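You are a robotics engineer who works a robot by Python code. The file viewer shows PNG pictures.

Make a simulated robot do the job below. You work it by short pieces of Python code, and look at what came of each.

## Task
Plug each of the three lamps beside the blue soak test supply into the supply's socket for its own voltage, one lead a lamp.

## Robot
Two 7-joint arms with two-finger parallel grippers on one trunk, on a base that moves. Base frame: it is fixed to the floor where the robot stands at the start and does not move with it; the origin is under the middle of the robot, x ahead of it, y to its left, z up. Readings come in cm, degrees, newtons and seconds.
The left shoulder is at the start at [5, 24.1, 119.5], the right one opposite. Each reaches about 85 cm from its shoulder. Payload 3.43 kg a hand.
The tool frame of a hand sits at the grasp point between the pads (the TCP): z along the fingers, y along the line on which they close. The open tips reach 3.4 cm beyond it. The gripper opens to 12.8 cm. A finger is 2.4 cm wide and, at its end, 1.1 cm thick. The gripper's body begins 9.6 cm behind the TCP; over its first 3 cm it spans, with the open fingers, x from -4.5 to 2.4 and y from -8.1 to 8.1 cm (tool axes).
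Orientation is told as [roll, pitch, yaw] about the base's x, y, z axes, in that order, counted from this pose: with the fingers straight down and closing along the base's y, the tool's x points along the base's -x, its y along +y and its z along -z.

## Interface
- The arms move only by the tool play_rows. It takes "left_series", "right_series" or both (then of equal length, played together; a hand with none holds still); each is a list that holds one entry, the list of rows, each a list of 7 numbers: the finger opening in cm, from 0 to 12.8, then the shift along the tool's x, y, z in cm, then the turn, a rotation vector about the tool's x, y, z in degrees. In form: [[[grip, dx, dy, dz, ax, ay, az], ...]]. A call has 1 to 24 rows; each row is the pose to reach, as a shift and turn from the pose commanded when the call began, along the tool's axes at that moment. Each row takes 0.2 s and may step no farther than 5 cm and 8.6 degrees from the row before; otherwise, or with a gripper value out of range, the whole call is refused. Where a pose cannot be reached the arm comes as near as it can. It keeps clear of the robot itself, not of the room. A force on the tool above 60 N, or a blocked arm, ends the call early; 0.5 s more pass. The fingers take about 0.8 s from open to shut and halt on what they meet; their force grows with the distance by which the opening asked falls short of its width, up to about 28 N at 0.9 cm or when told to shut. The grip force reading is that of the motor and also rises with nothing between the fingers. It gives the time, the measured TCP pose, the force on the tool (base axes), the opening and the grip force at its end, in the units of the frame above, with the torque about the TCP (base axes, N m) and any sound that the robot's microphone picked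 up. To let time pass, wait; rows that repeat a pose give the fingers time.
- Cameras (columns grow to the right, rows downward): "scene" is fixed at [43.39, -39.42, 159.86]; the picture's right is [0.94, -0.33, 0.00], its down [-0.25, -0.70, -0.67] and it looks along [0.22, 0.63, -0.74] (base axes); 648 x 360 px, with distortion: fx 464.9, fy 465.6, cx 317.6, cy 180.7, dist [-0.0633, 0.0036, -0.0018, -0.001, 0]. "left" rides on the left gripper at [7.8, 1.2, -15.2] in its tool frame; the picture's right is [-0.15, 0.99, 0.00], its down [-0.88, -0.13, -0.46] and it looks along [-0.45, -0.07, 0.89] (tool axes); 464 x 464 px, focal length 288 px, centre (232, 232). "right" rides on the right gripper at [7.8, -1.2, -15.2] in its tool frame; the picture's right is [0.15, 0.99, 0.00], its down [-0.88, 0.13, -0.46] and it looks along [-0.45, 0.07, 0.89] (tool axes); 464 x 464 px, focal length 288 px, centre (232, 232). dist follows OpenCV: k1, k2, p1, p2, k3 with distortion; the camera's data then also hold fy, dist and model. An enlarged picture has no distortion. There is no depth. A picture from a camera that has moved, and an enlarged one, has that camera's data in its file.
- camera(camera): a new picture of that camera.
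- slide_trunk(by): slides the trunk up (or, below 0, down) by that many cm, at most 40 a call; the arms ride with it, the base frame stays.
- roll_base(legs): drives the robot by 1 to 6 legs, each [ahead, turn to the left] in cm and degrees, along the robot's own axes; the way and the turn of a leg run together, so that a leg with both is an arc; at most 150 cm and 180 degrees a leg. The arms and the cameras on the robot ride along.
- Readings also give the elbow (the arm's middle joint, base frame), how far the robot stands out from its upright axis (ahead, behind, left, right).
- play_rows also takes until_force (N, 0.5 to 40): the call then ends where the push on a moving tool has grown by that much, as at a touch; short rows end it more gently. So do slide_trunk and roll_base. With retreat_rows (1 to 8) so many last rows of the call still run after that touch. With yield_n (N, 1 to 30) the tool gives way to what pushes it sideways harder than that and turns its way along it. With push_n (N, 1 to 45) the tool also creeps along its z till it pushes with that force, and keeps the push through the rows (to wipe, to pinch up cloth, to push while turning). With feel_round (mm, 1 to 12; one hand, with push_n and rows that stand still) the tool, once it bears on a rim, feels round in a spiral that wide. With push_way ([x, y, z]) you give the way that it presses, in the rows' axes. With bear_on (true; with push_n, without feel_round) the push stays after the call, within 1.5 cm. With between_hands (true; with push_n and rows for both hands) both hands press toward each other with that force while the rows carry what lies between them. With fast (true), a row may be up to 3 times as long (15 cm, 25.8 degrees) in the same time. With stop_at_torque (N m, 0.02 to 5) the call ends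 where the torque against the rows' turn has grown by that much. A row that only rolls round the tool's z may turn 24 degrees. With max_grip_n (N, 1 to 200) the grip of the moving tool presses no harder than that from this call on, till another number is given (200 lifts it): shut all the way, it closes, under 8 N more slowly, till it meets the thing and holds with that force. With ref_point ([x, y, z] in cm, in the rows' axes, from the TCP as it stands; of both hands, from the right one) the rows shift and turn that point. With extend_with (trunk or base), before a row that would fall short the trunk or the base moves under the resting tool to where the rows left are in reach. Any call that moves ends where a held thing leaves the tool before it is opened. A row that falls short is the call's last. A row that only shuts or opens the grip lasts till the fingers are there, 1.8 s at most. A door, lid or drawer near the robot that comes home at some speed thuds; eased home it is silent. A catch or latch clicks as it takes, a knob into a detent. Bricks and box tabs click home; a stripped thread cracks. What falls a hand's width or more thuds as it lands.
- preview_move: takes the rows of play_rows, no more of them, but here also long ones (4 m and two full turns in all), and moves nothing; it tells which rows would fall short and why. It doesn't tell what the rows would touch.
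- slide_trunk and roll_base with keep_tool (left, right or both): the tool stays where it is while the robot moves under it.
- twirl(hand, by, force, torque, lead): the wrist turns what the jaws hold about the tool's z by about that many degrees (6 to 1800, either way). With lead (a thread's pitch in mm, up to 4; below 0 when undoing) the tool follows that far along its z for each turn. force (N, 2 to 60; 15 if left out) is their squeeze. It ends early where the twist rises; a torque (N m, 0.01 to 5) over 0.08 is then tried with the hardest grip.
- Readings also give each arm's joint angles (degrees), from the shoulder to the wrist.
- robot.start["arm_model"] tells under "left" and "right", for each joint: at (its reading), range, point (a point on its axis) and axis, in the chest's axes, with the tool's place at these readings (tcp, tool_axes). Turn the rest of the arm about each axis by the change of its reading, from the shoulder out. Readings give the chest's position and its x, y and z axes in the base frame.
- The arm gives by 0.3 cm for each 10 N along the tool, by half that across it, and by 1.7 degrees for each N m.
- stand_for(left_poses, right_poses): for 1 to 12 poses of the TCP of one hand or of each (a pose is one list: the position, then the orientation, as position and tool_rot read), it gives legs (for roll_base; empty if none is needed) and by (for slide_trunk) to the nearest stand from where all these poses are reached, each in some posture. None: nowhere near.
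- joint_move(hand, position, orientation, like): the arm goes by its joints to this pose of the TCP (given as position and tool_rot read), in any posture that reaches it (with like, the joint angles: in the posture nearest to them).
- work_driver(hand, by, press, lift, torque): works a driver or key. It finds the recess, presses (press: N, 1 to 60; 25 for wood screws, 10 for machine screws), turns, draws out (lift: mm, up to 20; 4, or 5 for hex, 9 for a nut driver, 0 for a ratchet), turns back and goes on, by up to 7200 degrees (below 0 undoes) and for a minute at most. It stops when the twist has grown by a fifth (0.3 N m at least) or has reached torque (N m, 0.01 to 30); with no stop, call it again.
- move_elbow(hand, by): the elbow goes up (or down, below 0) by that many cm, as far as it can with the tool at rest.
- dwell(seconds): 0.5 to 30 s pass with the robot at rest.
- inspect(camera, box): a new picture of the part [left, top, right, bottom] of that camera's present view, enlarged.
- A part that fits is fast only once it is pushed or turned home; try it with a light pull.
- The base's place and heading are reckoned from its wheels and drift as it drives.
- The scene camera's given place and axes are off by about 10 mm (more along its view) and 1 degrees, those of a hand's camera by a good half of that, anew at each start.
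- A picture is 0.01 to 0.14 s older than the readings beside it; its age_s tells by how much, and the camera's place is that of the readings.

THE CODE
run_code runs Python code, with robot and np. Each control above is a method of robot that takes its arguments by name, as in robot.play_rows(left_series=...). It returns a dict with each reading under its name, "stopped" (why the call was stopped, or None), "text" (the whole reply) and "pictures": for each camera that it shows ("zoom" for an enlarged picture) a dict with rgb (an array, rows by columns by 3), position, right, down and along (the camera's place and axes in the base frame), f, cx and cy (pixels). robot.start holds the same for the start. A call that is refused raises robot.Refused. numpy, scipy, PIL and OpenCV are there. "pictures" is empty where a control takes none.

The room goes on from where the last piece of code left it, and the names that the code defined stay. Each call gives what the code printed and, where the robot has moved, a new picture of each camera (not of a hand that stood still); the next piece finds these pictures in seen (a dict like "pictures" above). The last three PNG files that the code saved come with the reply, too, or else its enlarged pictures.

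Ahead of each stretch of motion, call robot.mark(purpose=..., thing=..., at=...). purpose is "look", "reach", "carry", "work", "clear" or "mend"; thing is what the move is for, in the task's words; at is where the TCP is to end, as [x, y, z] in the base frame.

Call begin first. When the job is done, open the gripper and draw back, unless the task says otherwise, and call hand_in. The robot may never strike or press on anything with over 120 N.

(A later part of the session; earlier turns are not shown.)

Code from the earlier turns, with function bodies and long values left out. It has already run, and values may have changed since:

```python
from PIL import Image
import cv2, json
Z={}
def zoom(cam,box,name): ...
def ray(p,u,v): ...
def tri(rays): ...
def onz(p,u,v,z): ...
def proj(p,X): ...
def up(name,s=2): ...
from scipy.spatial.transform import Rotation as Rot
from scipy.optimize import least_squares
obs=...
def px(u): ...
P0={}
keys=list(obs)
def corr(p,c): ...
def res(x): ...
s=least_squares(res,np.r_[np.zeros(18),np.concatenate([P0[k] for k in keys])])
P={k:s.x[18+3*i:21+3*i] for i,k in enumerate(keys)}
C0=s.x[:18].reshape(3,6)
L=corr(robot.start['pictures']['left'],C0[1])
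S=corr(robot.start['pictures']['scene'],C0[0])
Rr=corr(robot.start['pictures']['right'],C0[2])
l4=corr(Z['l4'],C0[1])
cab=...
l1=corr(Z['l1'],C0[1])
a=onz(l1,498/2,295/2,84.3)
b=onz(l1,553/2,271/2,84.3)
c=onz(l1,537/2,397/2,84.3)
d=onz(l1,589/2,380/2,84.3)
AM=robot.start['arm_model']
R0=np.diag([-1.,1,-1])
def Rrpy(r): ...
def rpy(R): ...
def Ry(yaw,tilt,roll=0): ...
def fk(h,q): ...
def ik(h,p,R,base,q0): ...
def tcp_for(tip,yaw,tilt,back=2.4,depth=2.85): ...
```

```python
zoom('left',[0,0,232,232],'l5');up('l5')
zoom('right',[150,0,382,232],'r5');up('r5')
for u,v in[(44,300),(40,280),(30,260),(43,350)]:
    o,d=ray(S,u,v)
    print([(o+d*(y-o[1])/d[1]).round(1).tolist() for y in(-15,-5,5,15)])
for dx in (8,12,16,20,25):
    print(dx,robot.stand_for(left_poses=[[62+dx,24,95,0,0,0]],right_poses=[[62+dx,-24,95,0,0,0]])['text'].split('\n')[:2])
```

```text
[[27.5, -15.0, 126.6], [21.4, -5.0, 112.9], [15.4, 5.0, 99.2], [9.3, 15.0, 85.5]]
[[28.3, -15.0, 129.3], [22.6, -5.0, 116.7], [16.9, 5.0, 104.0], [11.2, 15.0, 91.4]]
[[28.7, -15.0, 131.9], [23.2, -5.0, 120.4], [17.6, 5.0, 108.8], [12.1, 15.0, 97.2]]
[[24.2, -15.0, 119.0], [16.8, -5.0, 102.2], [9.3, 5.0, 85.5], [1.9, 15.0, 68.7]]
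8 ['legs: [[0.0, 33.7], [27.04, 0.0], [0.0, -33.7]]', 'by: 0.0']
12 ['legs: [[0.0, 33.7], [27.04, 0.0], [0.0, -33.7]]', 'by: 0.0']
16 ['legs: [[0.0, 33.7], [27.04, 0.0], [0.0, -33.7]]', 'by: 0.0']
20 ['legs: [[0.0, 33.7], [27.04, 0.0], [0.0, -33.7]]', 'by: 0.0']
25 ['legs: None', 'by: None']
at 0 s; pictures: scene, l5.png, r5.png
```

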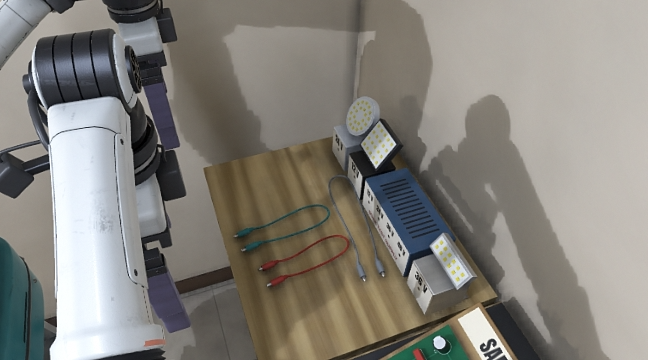

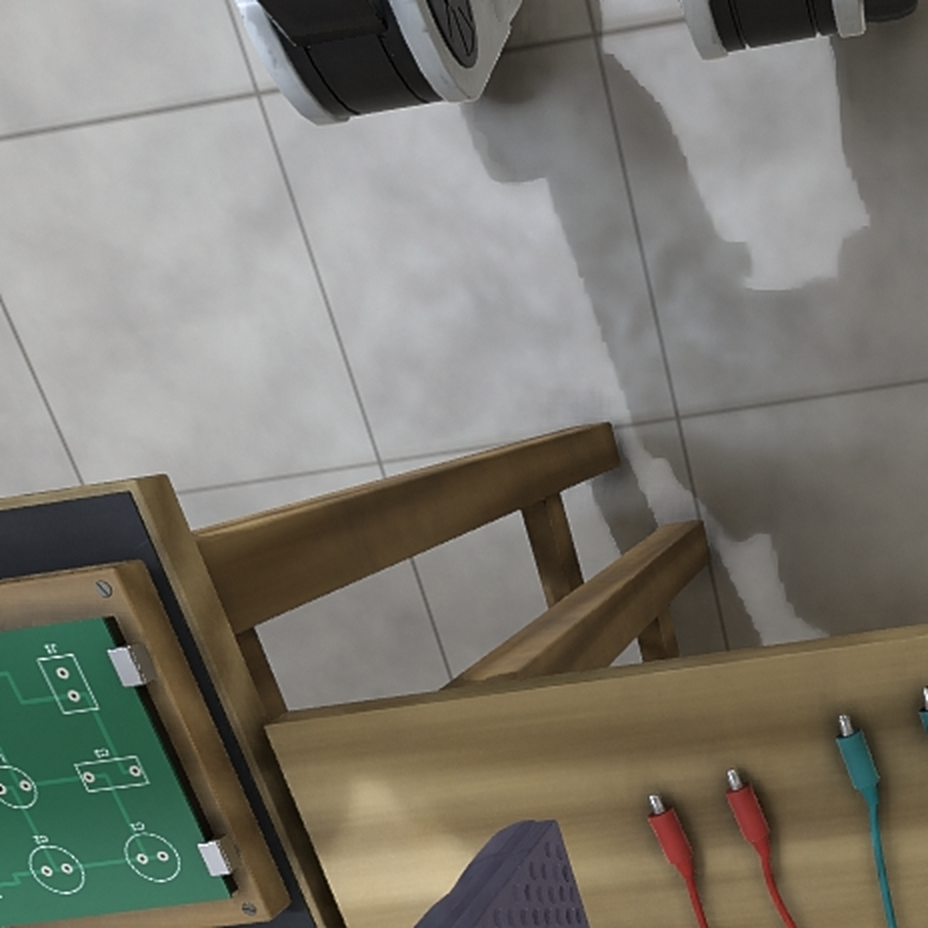

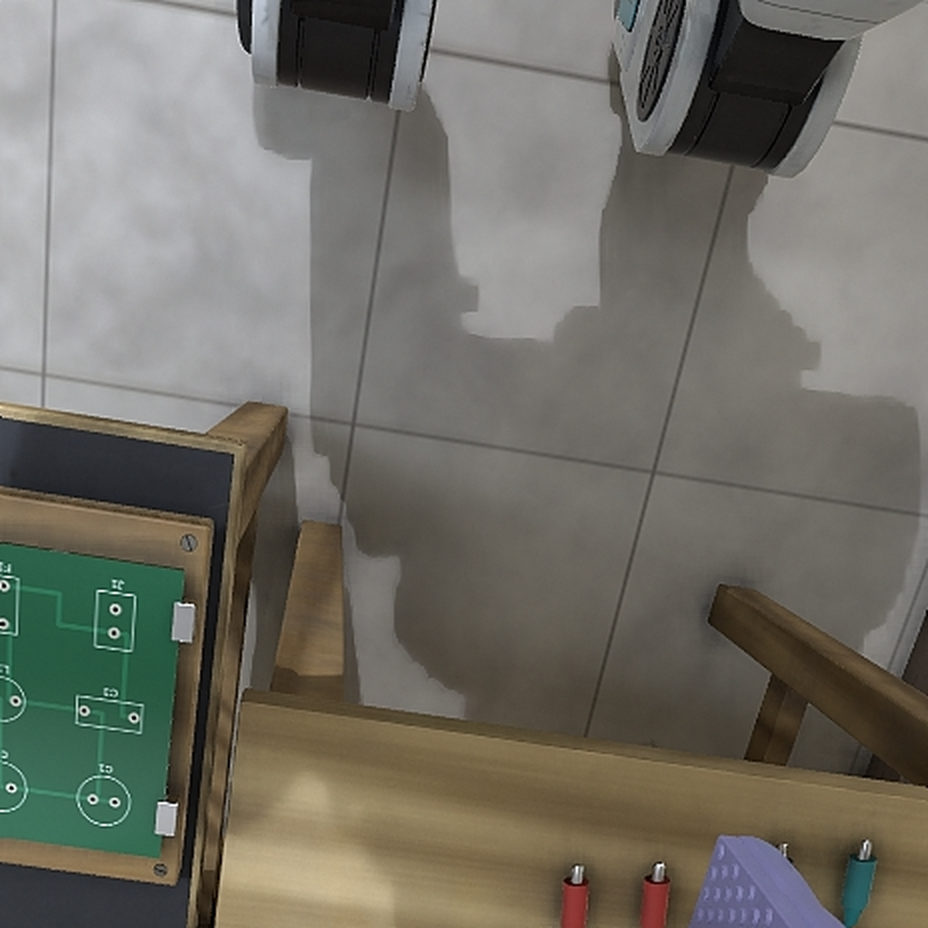

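```python
l5=corr(Z['l5'],C0[1]);r5=corr(Z['r5'],C0[2])
for n,a,b in[('corner',(134,478),(246,441)),('kneeR_in',(465,101),(412,110)),('kneeR_out',(318,123),(258,84)),('kneeL_in',(703,57),(642,152)),('kneeL_out',(862,35),(795,177)),('leg foot',(611,423),(287,407)),('tcorner',(266,727),(243,702))]:
    X,e=tri([ray(l5,a[0]/2,a[1]/2),ray(r5,b[0]/2,b[1]/2)]);print(n,X.round(1),np.round(e,2))
for x in (56,60,63,66,68):
    print(x,robot.stand_for(left_poses=[[x,24,95,0,0,0]],right_poses=[[x,-24,95,0,0,0]])['text'].split('\n')[:2])
for x in (66,70,74,78):
    print(x,'L',robot.stand_for(left_poses=[[x,24,95,0,0,0]])['text'].split('\n')[:2],'R',robot.stand_for(right_poses=[[x,-24,95,0,0,0]])['text'].split('\n')[:2])
def rel(p0,Rc,p,R,g):
    return [float(g),*map(float,Rc.T@(np.array(p)-p0)),*map(float,np.degrees(Rot.from_matrix(Rc.T@R).as_rotvec()))]
p0=np.array(robot.start['left_position'])
print(robot.preview_move(left_series=[[rel(p0,R0,[x,24,95],R0,5) for x in (55,58,61,63,65,67)]])['text'])
```

```text
corner [ 32.6 -12.7  83.9] [0.09 0.09]
kneeR_in [15.2 -6.7 47.9] [0.09 0.09]
kneeR_out [ 15.1 -16.3  47.5] [0.04 0.04]
kneeL_in [15.   8.1 47.1] [0.02 0.02]
kneeL_out [15.2 17.9 47.6] [0.18 0.18]
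leg foot [ 35.1 -13.3   7.8] [0.1 0.1]
tcorner [ 43.3 -11.7  83.7] [0.06 0.06]
56 ['legs: [[7.5, 0.0]]', 'by: 0.0']
60 ['legs: [[7.5, 0.0]]', 'by: 0.0']
63 ['legs: [[0.0, 26.6], [16.77, 0.0], [0.0, -26.6]]', 'by: 0.0']
66 ['legs: [[0.0, 26.6], [16.77, 0.0], [0.0, -26.6]]', 'by: 0.0']
68 ['legs: [[0.0, 26.6], [16.77, 0.0], [0.0, -26.6]]', 'by: 0.0']
66 L ['legs: [[0.0, 26.6], [16.77, 0.0], [0.0, -26.6]]', 'by: 0.0'] R ['legs: [[0.0, 26.6], [16.77, 0.0], [0.0, -26.6]]', 'by: 0.0']
70 L ['legs: [[0.0, 33.7], [27.04, 0.0], [0.0, -33.7]]', 'by: 0.0'] R ['legs: [[0.0, 33.7], [27.04, 0.0], [0.0, -33.7]]', 'by: 0.0']
74 L ['legs: [[0.0, 33.7], [27.04, 0.0], [0.0, -33.7]]', 'by: 0.0'] R ['legs: [[0.0, 33.7], [27.04, 0.0], [0.0, -33.7]]', 'by: 0.0']
78 L ['legs: [[0.0, 33.7], [27.04, 0.0], [0.0, -48.7]]', 'by: 0.0'] R ['legs: [[0.0, 33.7], [27.04, 0.0], [0.0, -18.7]]', 'by: 0.0']
left hand would fall short: row 6 (row 6: joint 7 at its end (1 is at the shoulder); short by 1.0 cm and 0.0 degrees; no clear posture reaches the last pose from here; it does with the base 10.0 cm ahead and 0.0 to the left; it does with the tool turned by [0.0, -15.0, 0.0] degrees about the base axes; with extend_with the robot looks for a place from which the rows are in reach)
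at 0 s; pictures: scene
```

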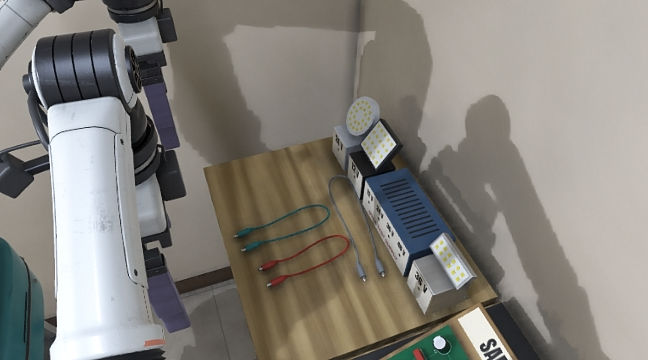

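```python
ST=dict(robot.start)
def upd(r,show=True):
    ST.update({k:v for k,v in r.items() if k!='pictures'})
    if show: print(r['text'])
    return r
robot.mark(purpose='reach',thing='grey lead',at=[49.1,0,118.9])
r=upd(robot.roll_base(legs=[[12,12]]))
```

```text
clock: 1.5
left_position: [46.86, 28.07, 118.87]
left_tool_rot: [0.1, 0.0, 11.5]
left_force: [0.2, -0.7, 0.1]
left_ft_torque: [0.02, 0.01, -0.01]
left_gripper_width: 12.79
left_finger_force: 0.0
left_joint angles: [114.1, 42.4, -77.6, 101.4, -65.0, 113.4, -113.8]
left_elbow: [29.58, 49.25, 129.58]
right_position: [49.19, -0.46, 119.06]
right_tool_rot: [0.0, 0.0, 11.5]
right_force: [-1.4, 0.0, 0.0]
right_ft_torque: [-0.02, -0.03, -0.02]
right_gripper_width: 12.8
right_finger_force: 0.0
right_joint angles: [110.5, 26.2, -70.3, 101.9, -64.1, 112.8, -95.8]
right_elbow: [50.29, -27.98, 130.18]
trunk travel left (down, up): [-36.6, 3.5]
robot x, y, heading: [12.22, 1.21, 11.4]
stands out: [44.1, 28.0, 50.2, 42.6]
chest position: [12.02, 1.25, 119.3]
chest axes: [[0.9802, 0.198, -0.0007], [-0.198, 0.9802, -0.0001], [0.0006, 0.0003, 1.0]]
at 2 s; pictures: scene, right, left
```

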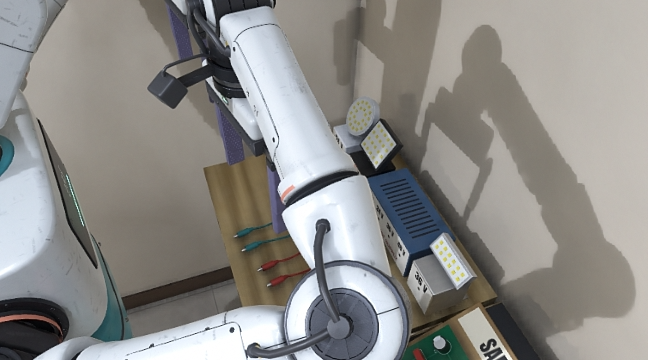

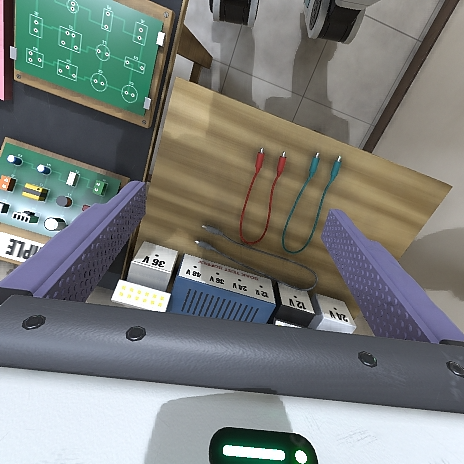

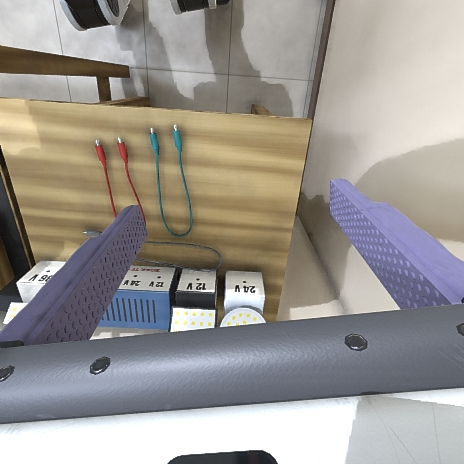

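```python
def zoom(cam,box,name,s=2):
    z=robot.inspect(camera=cam,box=[int(round(b)) for b in box])['pictures']['zoom']
    z['cam']=cam
    if cam!='scene':
        z['tp']=np.array(ST[cam+'_position']);z['tR']=Rrpy(ST[cam+'_tool_rot'])
    z['ep']=1
    Z[name]=z;up(name,s)
    return z
for n,z in Z.items():
    z['cam']={'s':'scene','l':'left','r':'right'}[n[0]];z['ep']=0
    if n[0]!='s':
        z['tp']=np.array(robot.start[z['cam']+'_position']);z['tR']=Rrpy(robot.start[z['cam']+'_tool_rot'])
zoom('right',[125,200,245,320],'r6')
zoom('right',[240,235,360,355],'r7')
zoom('right',[240,120,350,230],'r8')
```

```text
at 2 s; pictures: r6.png, r7.png, r8.png
```

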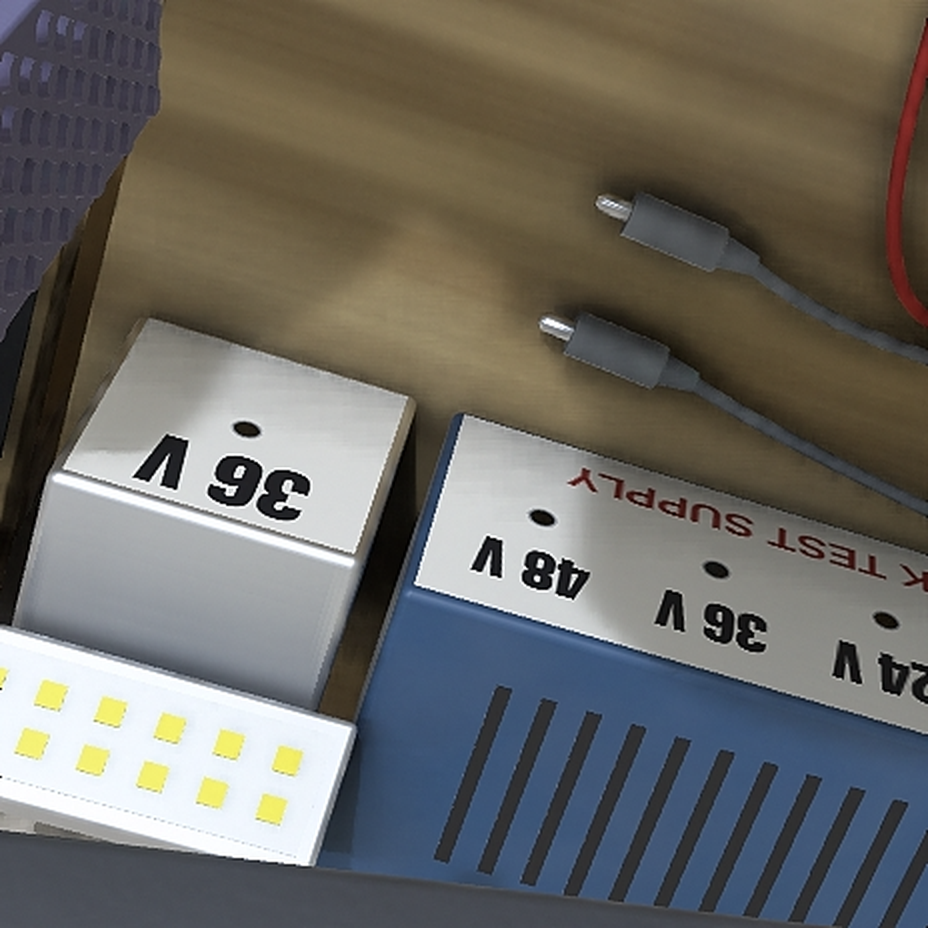

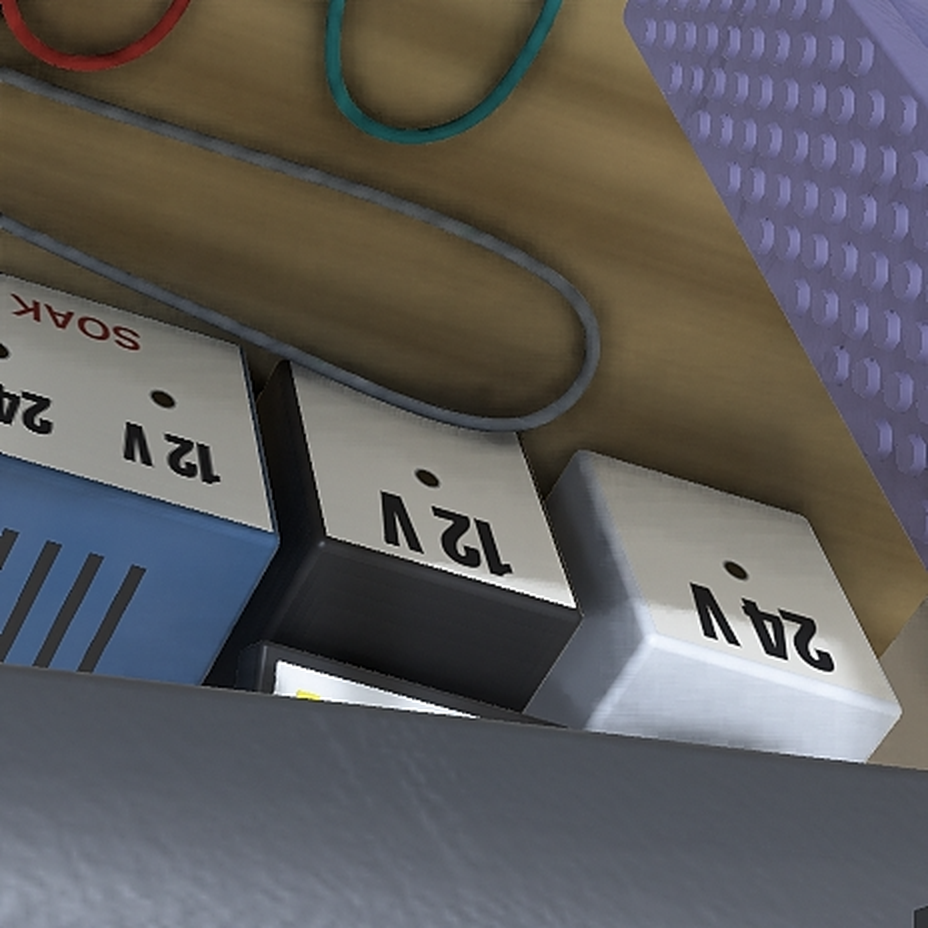

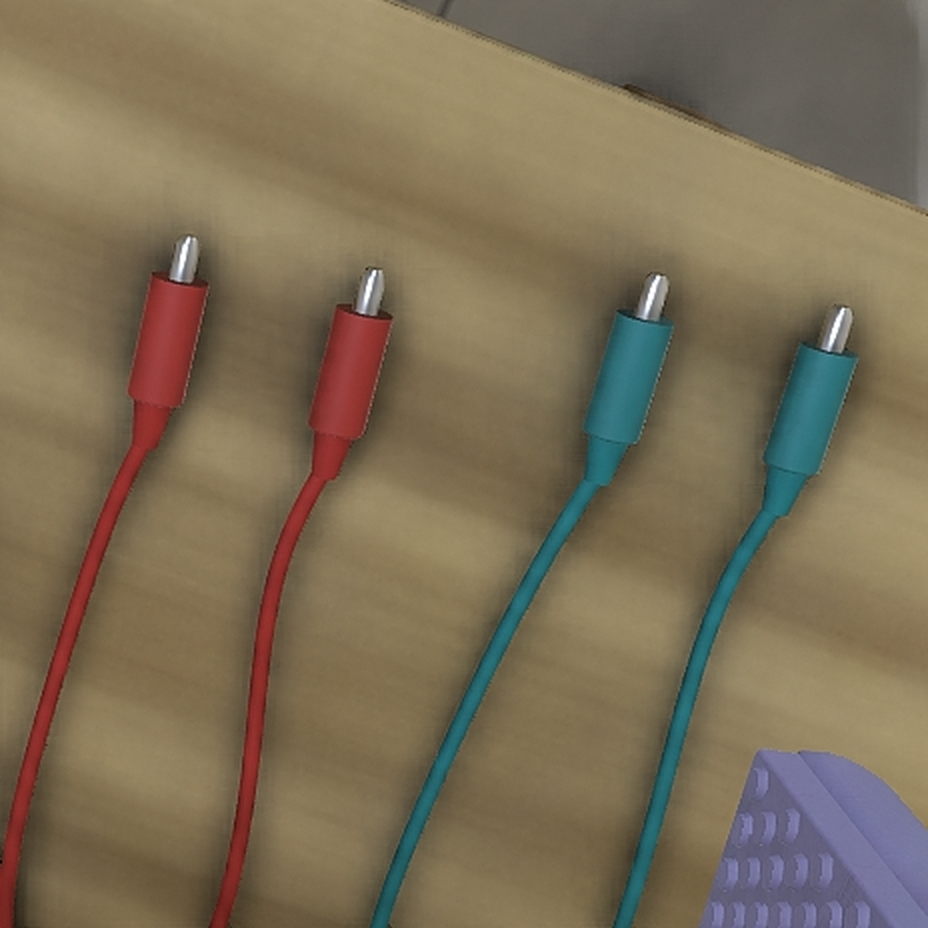

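```python
zoom('left',[85,95,195,205],'l6')
zoom('left',[120,200,270,350],'l7')
zoom('left',[10,195,150,335],'l8')
```

```text
at 2 s; pictures: l6.png, l7.png, l8.png
```

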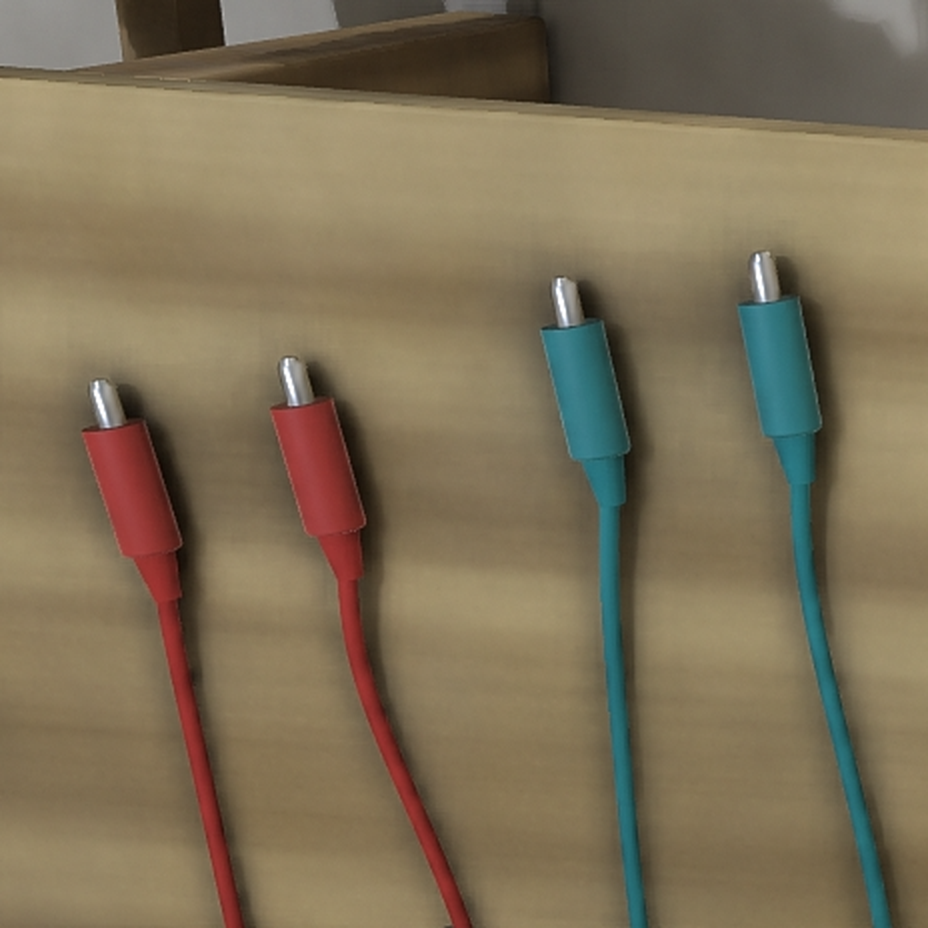

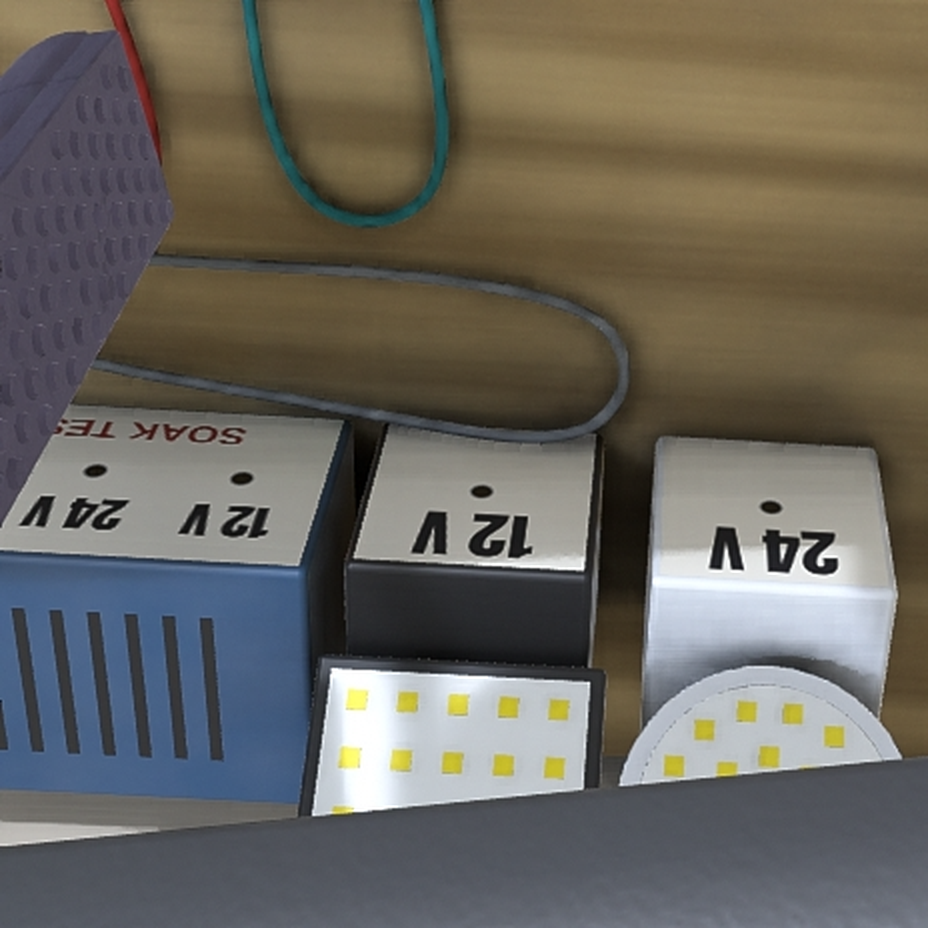

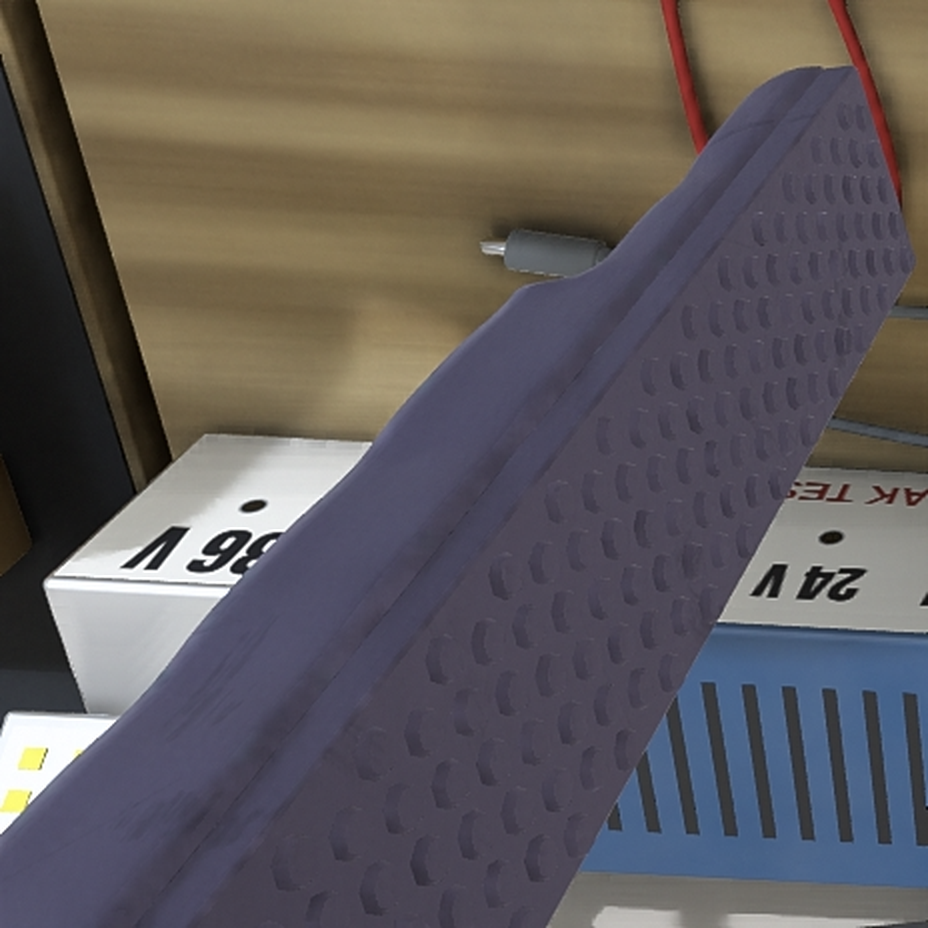

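```python
def montage(names,out):
    ims=[Image.open(n+'.png') for n in names]
    W=sum(i.width for i in ims);H=max(i.height for i in ims)
    m=Image.new('RGB',(W,H));x=0
    for i in ims:m.paste(i,(x,0));x+=i.width
    m.save(out)
import os
zoom('right',[105,160,182,237],'rf1',1);zoom('right',[290,185,367,262],'rf2',1)
zoom('left',[105,182,182,259],'lf1',1);zoom('left',[295,158,372,235],'lf2',1)
montage(['rf1','rf2'],'m1.png');montage(['lf1','lf2'],'m2.png')
for n in['rf1','rf2','lf1','lf2']:
    os.remove(n+'.png');z=Z[n];sy=-1 if n[2]=='1' else 1
    print(n,[proj(z,z['tp']+z['tR']@np.array([x,sy*6.4,3.4])).round(0) for x in(1.2,-1.2)])
for n in['r6','l6','r1','l1']:
    z=Z[n];print(n,z['tR'].T@(z['position']-z['tp']),z['tR'].T@z['along'],z['tR'].T@z['right'])
```

```text
rf1 [array([215., 122.]), array([215., 320.])]
rf2 [array([222., 129.]), array([164., 311.])]
lf1 [array([195., 146.]), array([253., 329.])]
lf2 [array([178., 133.]), array([179., 332.])]
r6 [  7.71532962  -1.20602192 -15.25      ] [-0.45107211  0.06579147  0.8901    ] [1.46002708e-01 9.89268108e-01 9.00000000e-04]
l6 [  7.62499825   1.22061049 -15.15789272] [-0.44886508 -0.06899841  0.89098093] [-0.14685883  0.98917604  0.00262644]
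r1 [  7.72        -1.18719045 -15.57795169] [-0.4509      0.06885324  0.88988118] [ 0.1445     0.9894957 -0.003327 ]
l1 [  7.7    1.26 -15.22] [-0.4521 -0.0665  0.8895] [-1.452e-01  9.894e-01  1.000e-04]
at 2 s; pictures: m1.png, m2.png
```

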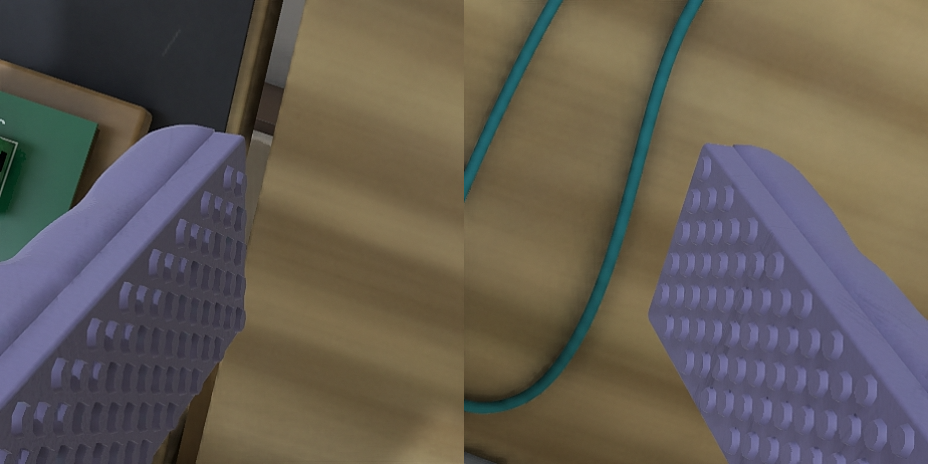

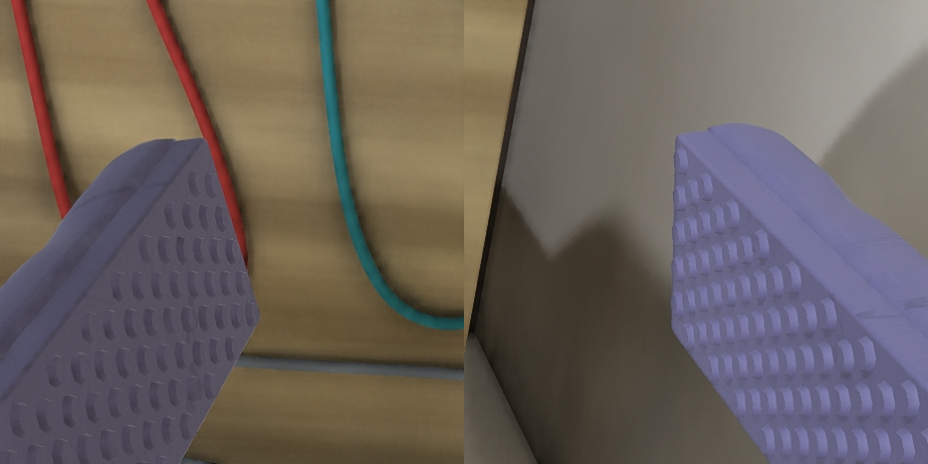

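```python
def ortho(M):
    U,_,V=np.linalg.svd(M);return U@V
HE={}
for h,s_ in(('left',1),('right',-1)):
    rt=np.array([-0.1455*s_,0.9894,0]);al=np.array([-0.4515,-0.0665*s_,0.8897])
    HE[h]=(np.array([7.75,1.2*s_,-15.22]),ortho(np.c_[rt,np.cross(al,rt),al]))
def rv(a): return cv2.Rodrigues(np.radians(np.array(a,float)))[0]
def stkey(z): return (z['cam'],)+tuple(np.round(z['tp'],2))
def station(z):
    Rc=ortho(np.c_[z['right'],z['down'],z['along']]);t,Rh=HE[z['cam']]
    R=ortho(Rc@Rh.T+z['tR'])
    return (z['position']-R@t+z['tp'])/2,R
def add(n,**kw):
    for k,(u,v) in kw.items():
        obs[k]=[o for o in obs.get(k,[]) if o[0]!=n]+[(n,u,v)]
def blob(n,u,v,rad=None):
    g=Z[n]['rgb'].astype(float).mean(2);u/=2;v/=2
    rad=rad or 12
    x0,y0=max(0,int(u-rad)),max(0,int(v-rad));w=g[y0:int(v+rad)+1,x0:int(u+rad)+1]
    th=(np.percentile(w,80)+np.percentile(w,3))/2
    m=(w<th).astype(np.uint8)
    from scipy.ndimage import binary_fill_holes
    m=binary_fill_holes(m).astype(np.uint8)
    k,lab,st,c=cv2.connectedComponentsWithStats(m)
    i=1+np.argmin(np.linalg.norm(c[1:]-[u-x0,v-y0],axis=1))
    return (round(2*(c[i][0]+x0+.5),1),round(2*(c[i][1]+y0+.5),1))
add('r6',gA_t=(596,201),gB_t=(539,323),gA_e=(757,268),gB_e=(696,383),L36=(246,429),S48=(543,517),S36=(716,569),S24=(886,620),L36botR=(148,318),L36botL=(414,398),Sbot=(459,413))
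add('r7',S12=(163,399),L12=(427,478),L24=(736,570),L24botR=(580,450),L24botL=(806,516))
add('r8',rA_t=(189,235),rB_t=(375,268),tA_t=(659,273),tB_t=(843,305),rA_e=(144,446),rB_e=(323,477),tA_e=(596,483),tB_e=(776,513))
add('l6',rA_t=(100,378),rB_t=(290,356),tA_t=(563,276),tB_t=(761,251),rA_e=(168,599),rB_e=(348,579),tA_e=(611,503),tB_e=(801,482))
add('l7',S24=(95,471),S12=(241,478),L12=(482,491),L24=(771,507),L24botR=(657,437),L24botL=(878,448))
add('l8',L36=(253,506),gA_t=(481,246),L36botR=(205,434))
SOCK=['L36','S48','S36','S24','S12','L12','L24']
for k in SOCK:
    new=[(n,*blob(n,u,v)) for n,u,v in obs[k]]
    print(k,[(a[0],round(a[1]-b[1],1),round(a[2]-b[2],1)) for a,b in zip(new,obs[k])]);obs[k]=new
# finger corners: view, sx, sy, opening, u, v (2x px)
FO=[('rf1',1,-1,12.8,488,270),('rf1',-1,-1,12.8,490,654),('rf2',1,1,12.8,480,286),('rf2',-1,1,12.8,368,634),
    ('lf1',1,-1,12.8,410,274),('lf1',-1,-1,12.8,520,642),('lf2',1,1,12.8,424,268),('lf2',-1,1,12.8,414,652)]
VW={}
def camof(n,cal,stp):
    z=Z[n]
    if z['cam']=='scene':
        c=cal['scene'];o=z['position']+c[:3];R=rv(c[3:])@np.c_[z['right'],z['down'],z['along']]
    else:
        c=cal[z['cam']];p,Rt=stp;t,Rh=HE[z['cam']]
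        o=p+Rt@(t+c[:3]);R=Rt@rv(c[3:])@Rh
    if z['ep']==0:
        e=cal['ep'];Re=rv([0,0,e[2]]);o=Re@o+np.array([e[0],e[1],0]);R=Re@R
    return dict(position=o,right=R[:,0],down=R[:,1],along=R[:,2],f=z['f'],cx=z['cx'],cy=z['cy'])
EXTRA=[]
def BA(show=True):
    global CAL,STP,P
    keys=list(obs);views=sorted({o[0] for k in keys for o in obs[k]})
    sts={}
    for n in views:
        if Z[n]['cam']!='scene':sts.setdefault(stkey(Z[n]),station(Z[n]))
    sk=list(sts);N0=24;N1=N0+6*len(sk)
    def un(x):
        cal={'scene':x[:6],'left':x[6:12],'right':x[12:18],'ep':x[18:21],'fg':x[21:23],'zt':x[23]}
        stp={k:(sts[k][0]+x[N0+6*i:N0+6*i+3],rv(x[N0+6*i+3:N0+6*i+6])@sts[k][1]) for i,k in enumerate(sk)}
        return cal,stp,{k:x[N1+3*i:N1+3*i+3] for i,k in enumerate(keys)}
    def res(x,det=False):
        cal,stp,Q=un(x);r=[];D=[]
        C={n:camof(n,cal,stp.get(stkey(Z[n])) if Z[n]['cam']!='scene' else None) for n in views}
        for k in keys:
            for n,u,v in obs[k]:
                e=proj(C[n],Q[k])-np.array([u,v])/2
                sc=C[n]['f']/np.linalg.norm(Q[k]-C[n]['position'])
                sg=np.hypot(.4,.008*sc) if k in SOCK else np.hypot(.6,(.05 if ('bot' in k or 'top' in k) else .025)*sc)
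                r+=list(e/sg);D.append((k,n,(e/sg).round(1)))
        for n,sx,sy,w,u,v in FO:
            c=camof(n,cal,(np.zeros(3),np.eye(3)))
            e=(proj(c,[sx*(1.2+cal['fg'][0]),sy*(w/2+cal['fg'][1]),3.4])-np.array([u,v])/2)/(c['f']/20*.05);r+=list(e);D.append(('fing',n,e.round(1)))
        r+=list(x[:6]/np.array([.7,.7,.7,.6,.6,.6]))+list(x[6:18]/.35)+list(x[18:21]/[.4,.4,.5])+list(x[21:23]/.1)
        for i in range(len(sk)):r+=list(x[N0+6*i:N0+6*i+6]/[.07,.07,.07,.08,.08,.08])
        for k in keys:
            if k[-2:]in('_t','_e'):r.append((Q[k][2]-cal['zt']-.6)/.05)
            if 'bot' in k:r.append((Q[k][2]-cal['zt'])/.15)
        for j in(2,):
            m=np.mean([Q[k][j] for k in SOCK]);r+=[(Q[k][j]-m)/.03 for k in SOCK]
        for f in EXTRA:r+=list(np.atleast_1d(f(cal,Q)))
        return D if det else np.array(r)
    x0=np.r_[np.zeros(23),83.7,np.zeros(N1-N0),np.concatenate([P[k] if k in P else onz(Z[obs[k][0][0]],obs[k][0][1]/2,obs[k][0][2]/2,84.3) for k in keys])]
    s=least_squares(res,x0,loss='soft_l1',f_scale=2,max_nfev=30)
    CAL,STP,P=un(s.x);sd=np.sqrt(np.diag(np.linalg.inv(s.jac.T@s.jac)))
    if show:
        print('cost',round(s.cost,1),len(s.fun)-len(s.x),{k:np.round(v,2).tolist() for k,v in CAL.items()},'sd zt',sd[23].round(2))
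        for i,k in enumerate(keys):
            if 'bot' not in k and 'top' not in k:print(k,P[k].round(2),sd[N1+3*i:N1+3*i+3].round(2))
        print('bad',[d for d in res(s.x,True) if np.abs(d[2]).max()>2.8])
def cam(n):
    z=Z[n]
    return camof(n,CAL,None if z['cam']=='scene' else STP.get(stkey(z),station(z)))
def tcam(n): return camof(n,CAL,(np.zeros(3),np.eye(3)))
import time;t=time.time();BA();print(time.time()-t)
```

```text
L36 [('l2', np.float64(-0.7), np.float64(0.5)), ('s3', np.float64(-0.9), np.float64(0.0)), ('r6', np.float64(1.0), np.float64(0.6)), ('l8', np.float64(0.4), np.float64(0.2))]
S48 [('l2', np.float64(0.2), np.float64(0.7)), ('s3', np.float64(-1.1), np.float64(1.5)), ('r6', np.float64(-0.5), np.float64(0.9))]
S36 [('l2', np.float64(0.7), np.float64(0.8)), ('s3', np.float64(0.0), np.float64(0.7)), ('r6', np.float64(0.3), np.float64(0.9))]
S24 [('l2', np.float64(0.5), np.float64(1.0)), ('s3', np.float64(-0.4), np.float64(0.1)), ('r6', np.float64(0.0), np.float64(0.4)), ('l7', np.float64(0.2), np.float64(-0.1))]
S12 [('l3', np.float64(0.6), np.float64(-0.5)), ('s2', np.float64(0.1), np.float64(0.7)), ('r7', np.float64(-0.3), np.float64(0.4)), ('l7', np.float64(1.1), np.float64(0.3))]
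L12 [('l3', np.float64(1.5), np.float64(0.2)), ('s2', np.float64(0.0), np.float64(0.2)), ('r7', np.float64(0.5), np.float64(0.6)), ('l7', np.float64(-0.3), np.float64(0.8))]
L24 [('l3', np.float64(1.1), np.float64(0.1)), ('s2', np.float64(0.1), np.float64(0.6)), ('r7', np.float64(0.0), np.float64(0.7)), ('l7', np.float64(0.1), np.float64(0.5))]
cost 52.1 175 {'scene': [-1.22, -1.99, 1.85, 0.42, -0.61, -0.88], 'left': [-0.2, -0.28, 0.45, 0.25, -0.13, -0.58], 'right': [0.08, -0.14, -0.06, 0.45, -0.02, 0.09], 'ep': [0.04, 0.01, 0.05], 'fg': [-0.04, -0.02], 'zt': 81.93} sd zt 0.25
rA_t [49.43  4.7  82.53] [0.14 0.08 0.25]
rB_t [48.73  8.59 82.53] [0.14 0.08 0.25]
tA_t [46.83 14.2  82.54] [0.14 0.08 0.25]
tB_t [46.09 18.16 82.51] [0.14 0.08 0.25]
gA_t [67.57 -0.81 82.54] [0.2  0.11 0.25]
gB_t [71.48 -1.2  82.54] [0.22 0.11 0.25]
rA_e [53.89  5.44 82.51] [0.15 0.08 0.25]
rB_e [53.19  9.32 82.55] [0.15 0.08 0.25]
tA_e [51.27 14.92 82.53] [0.15 0.08 0.25]
tB_e [50.56 18.89 82.59] [0.15 0.08 0.25]
gA_e [68.02  3.69 82.51] [0.2  0.1  0.25]
gB_e [71.9   3.31 82.53] [0.22 0.11 0.25]
L36 [75.25 -7.45 85.8 ] [0.23 0.13 0.25]
S48 [75.24  0.41 85.81] [0.22 0.11 0.25]
S36 [75.25  5.19 85.79] [0.22 0.1  0.25]
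S24 [75.24  9.97 85.81] [0.22 0.1  0.25]
S12 [75.22 14.75 85.8 ] [0.22 0.1  0.25]
L12 [75.22 22.61 85.81] [0.22 0.11 0.25]
L24 [75.21 32.17 85.81] [0.23 0.13 0.25]
bad []
4.762760639190674
at 2 s; pictures: none, as the robot has not moved
```

```python
from scipy.special import comb
CMD={h:(np.array(ST[h+'_position']),Rrpy(ST[h+'_tool_rot'])) for h in('left','right')}
for h,n in(('left','l6'),('right','r6')):CMD[h]=STP[stkey(Z[n])]
ANG={'left':np.array([11.5,0,0.]),'right':np.array([11.5,0,0.])}
GR={'left':12.8,'right':12.8}
def ease(n,a=.22):
    t=(np.arange(n)+.5)/n;v=np.minimum(1,np.minimum(t,1-t)/a+.08);s=np.cumsum(v);return s/s[-1]
def path(h,ctrl,ang,g=None,vmax=3.5,wmax=8.3,aw=(0,1),gw=(0,.7),nmin=3):
    p0,Rc=CMD[h];C=np.array([p0]+[np.array(c,float) for c in ctrl]);m=len(C)-1
    a0=ANG[h];ang=np.array(ang,float);g=GR[h] if g is None else g
    for n in range(nmin,80):
        ps=[];Rs=[];gs=[]
        for s in ease(n,min(.3,2.5/n)):
            ps.append(sum(comb(m,i)*s**i*(1-s)**(m-i)*C[i] for i in range(m+1)))
            w=np.clip((s-aw[0])/(aw[1]-aw[0]),0,1);Rs.append(Ry(*(a0+(ang-a0)*w)))
            gs.append(GR[h]+(g-GR[h])*np.clip((s-gw[0])/(gw[1]-gw[0]),0,1))
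        dp=np.linalg.norm(np.diff([p0]+ps,axis=0),axis=1).max()
        da=max(np.degrees(Rot.from_matrix(a.T@b).magnitude()) for a,b in zip([Rc]+Rs,Rs))
        if dp<=vmax and da<=wmax:break
    return dict(h=h,ps=ps,Rs=Rs,gs=gs,ang=ang)
def rows(pl,i=0,j=99): return [rel(*CMD[pl['h']],p,R,g) for p,R,g in list(zip(pl['ps'],pl['Rs'],pl['gs']))[i:j]]
def prev(pl):
    r=rows(pl);r=r if len(r)<=24 else r[::-2][::-1]
    t=robot.preview_move(**{pl['h']+'_series':[r]})['text'];print(len(pl['ps']),'rows;',t);return 'fall short' not in t or 'no row' in t.lower()
def brief(r,h):
    print('\n'.join(l for l in r['text'].split('\n') if not l.startswith(('left' if h=='right' else 'right','stands','chest axes','trunk'))));print('stopped:',r['stopped'])
def play(pl,**kw):
    h=pl['h'];n=len(pl['ps']);i=0
    while i<n:
        j=min(n,i+24)
        r=upd(robot.play_rows(**{h+'_series':[rows(pl,i,j)]},**kw),False)
        GR[h]=pl['gs'][j-1]
        if r['stopped']:
            CMD[h]=(np.array(r[h+'_position']),Rrpy(r[h+'_tool_rot']));break
        CMD[h]=(pl['ps'][j-1],pl['Rs'][j-1]);i=j
    ANG[h]=pl['ang'];brief(r,h);print('cmd',CMD[h][0].round(2),rpy(CMD[h][1]).round(1));return r
def uv(a): return np.array([np.cos(np.radians(a)),np.sin(np.radians(a)),0])
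def grasp_pose(k,tilt,roll=0,back=2.45,clr=.08):
    d=P[k+'_t']-P[k+'_e'];yaw=np.degrees(np.arctan2(d[1],d[0]));R=Ry(yaw,tilt,roll)
    A=P[k+'_t']-back*uv(yaw);A[2]=CAL['zt']+.62
    low=min((R@np.array([sx*1.2,sy*1.9,0]))[2] for sx in(1,-1) for sy in(1,-1))
    hC=CAL['zt']+clr-low
    C=A+R[:,2]*(hC-A[2])/R[2,2]
    return C-3.4*R[:,2],yaw,R
g,yaw,R=grasp_pose('gA',12);hov=g+np.array([0,0,6.])
pl=path('right',[hov+[-3,0,10],hov],[yaw,12,0],g=3.0)
print(g,yaw)
if prev(pl):
    robot.mark(purpose='reach',thing='grey lead, first plug',at=g.tolist());r=play(pl)
```

```text
[67.88027343  2.27323289 85.58892407] -95.78798370963555
16 rows; every row is in reach
clock: 5.2
right_position: [67.99, 2.18, 91.47]
right_tool_rot: [0.1, -12.1, -95.9]
right_force: [0.3, -0.4, -0.1]
right_ft_torque: [-0.02, -0.03, -0.02]
right_gripper_width: 2.97
right_finger_force: 0.1
right_joint angles: [92.7, 8.1, -105.8, 59.2, -84.5, 89.4, -22.4]
right_elbow: [52.36, -17.74, 120.27]
right joints allow a turn about the tool's z of: [190.0, -150.0]
robot x, y, heading: [12.27, 1.21, 11.4]
chest position: [12.0, 1.15, 119.41]
stopped: None
cmd [67.88  2.27 91.59] [  0.  -12.  -95.8]
at 5 s; pictures: scene, right
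```

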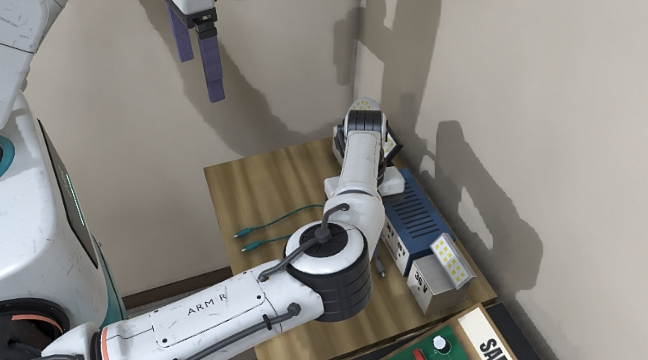

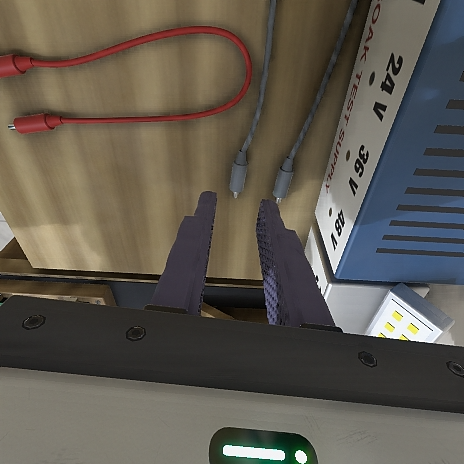

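```python
zoom('right',[190,135,310,255],'r9')
zoom('right',[230,60,464,294],'r10')
zoom('right',[0,45,110,155],'r11')
```

```text
at 5 s; pictures: r9.png, r10.png, r11.png
```

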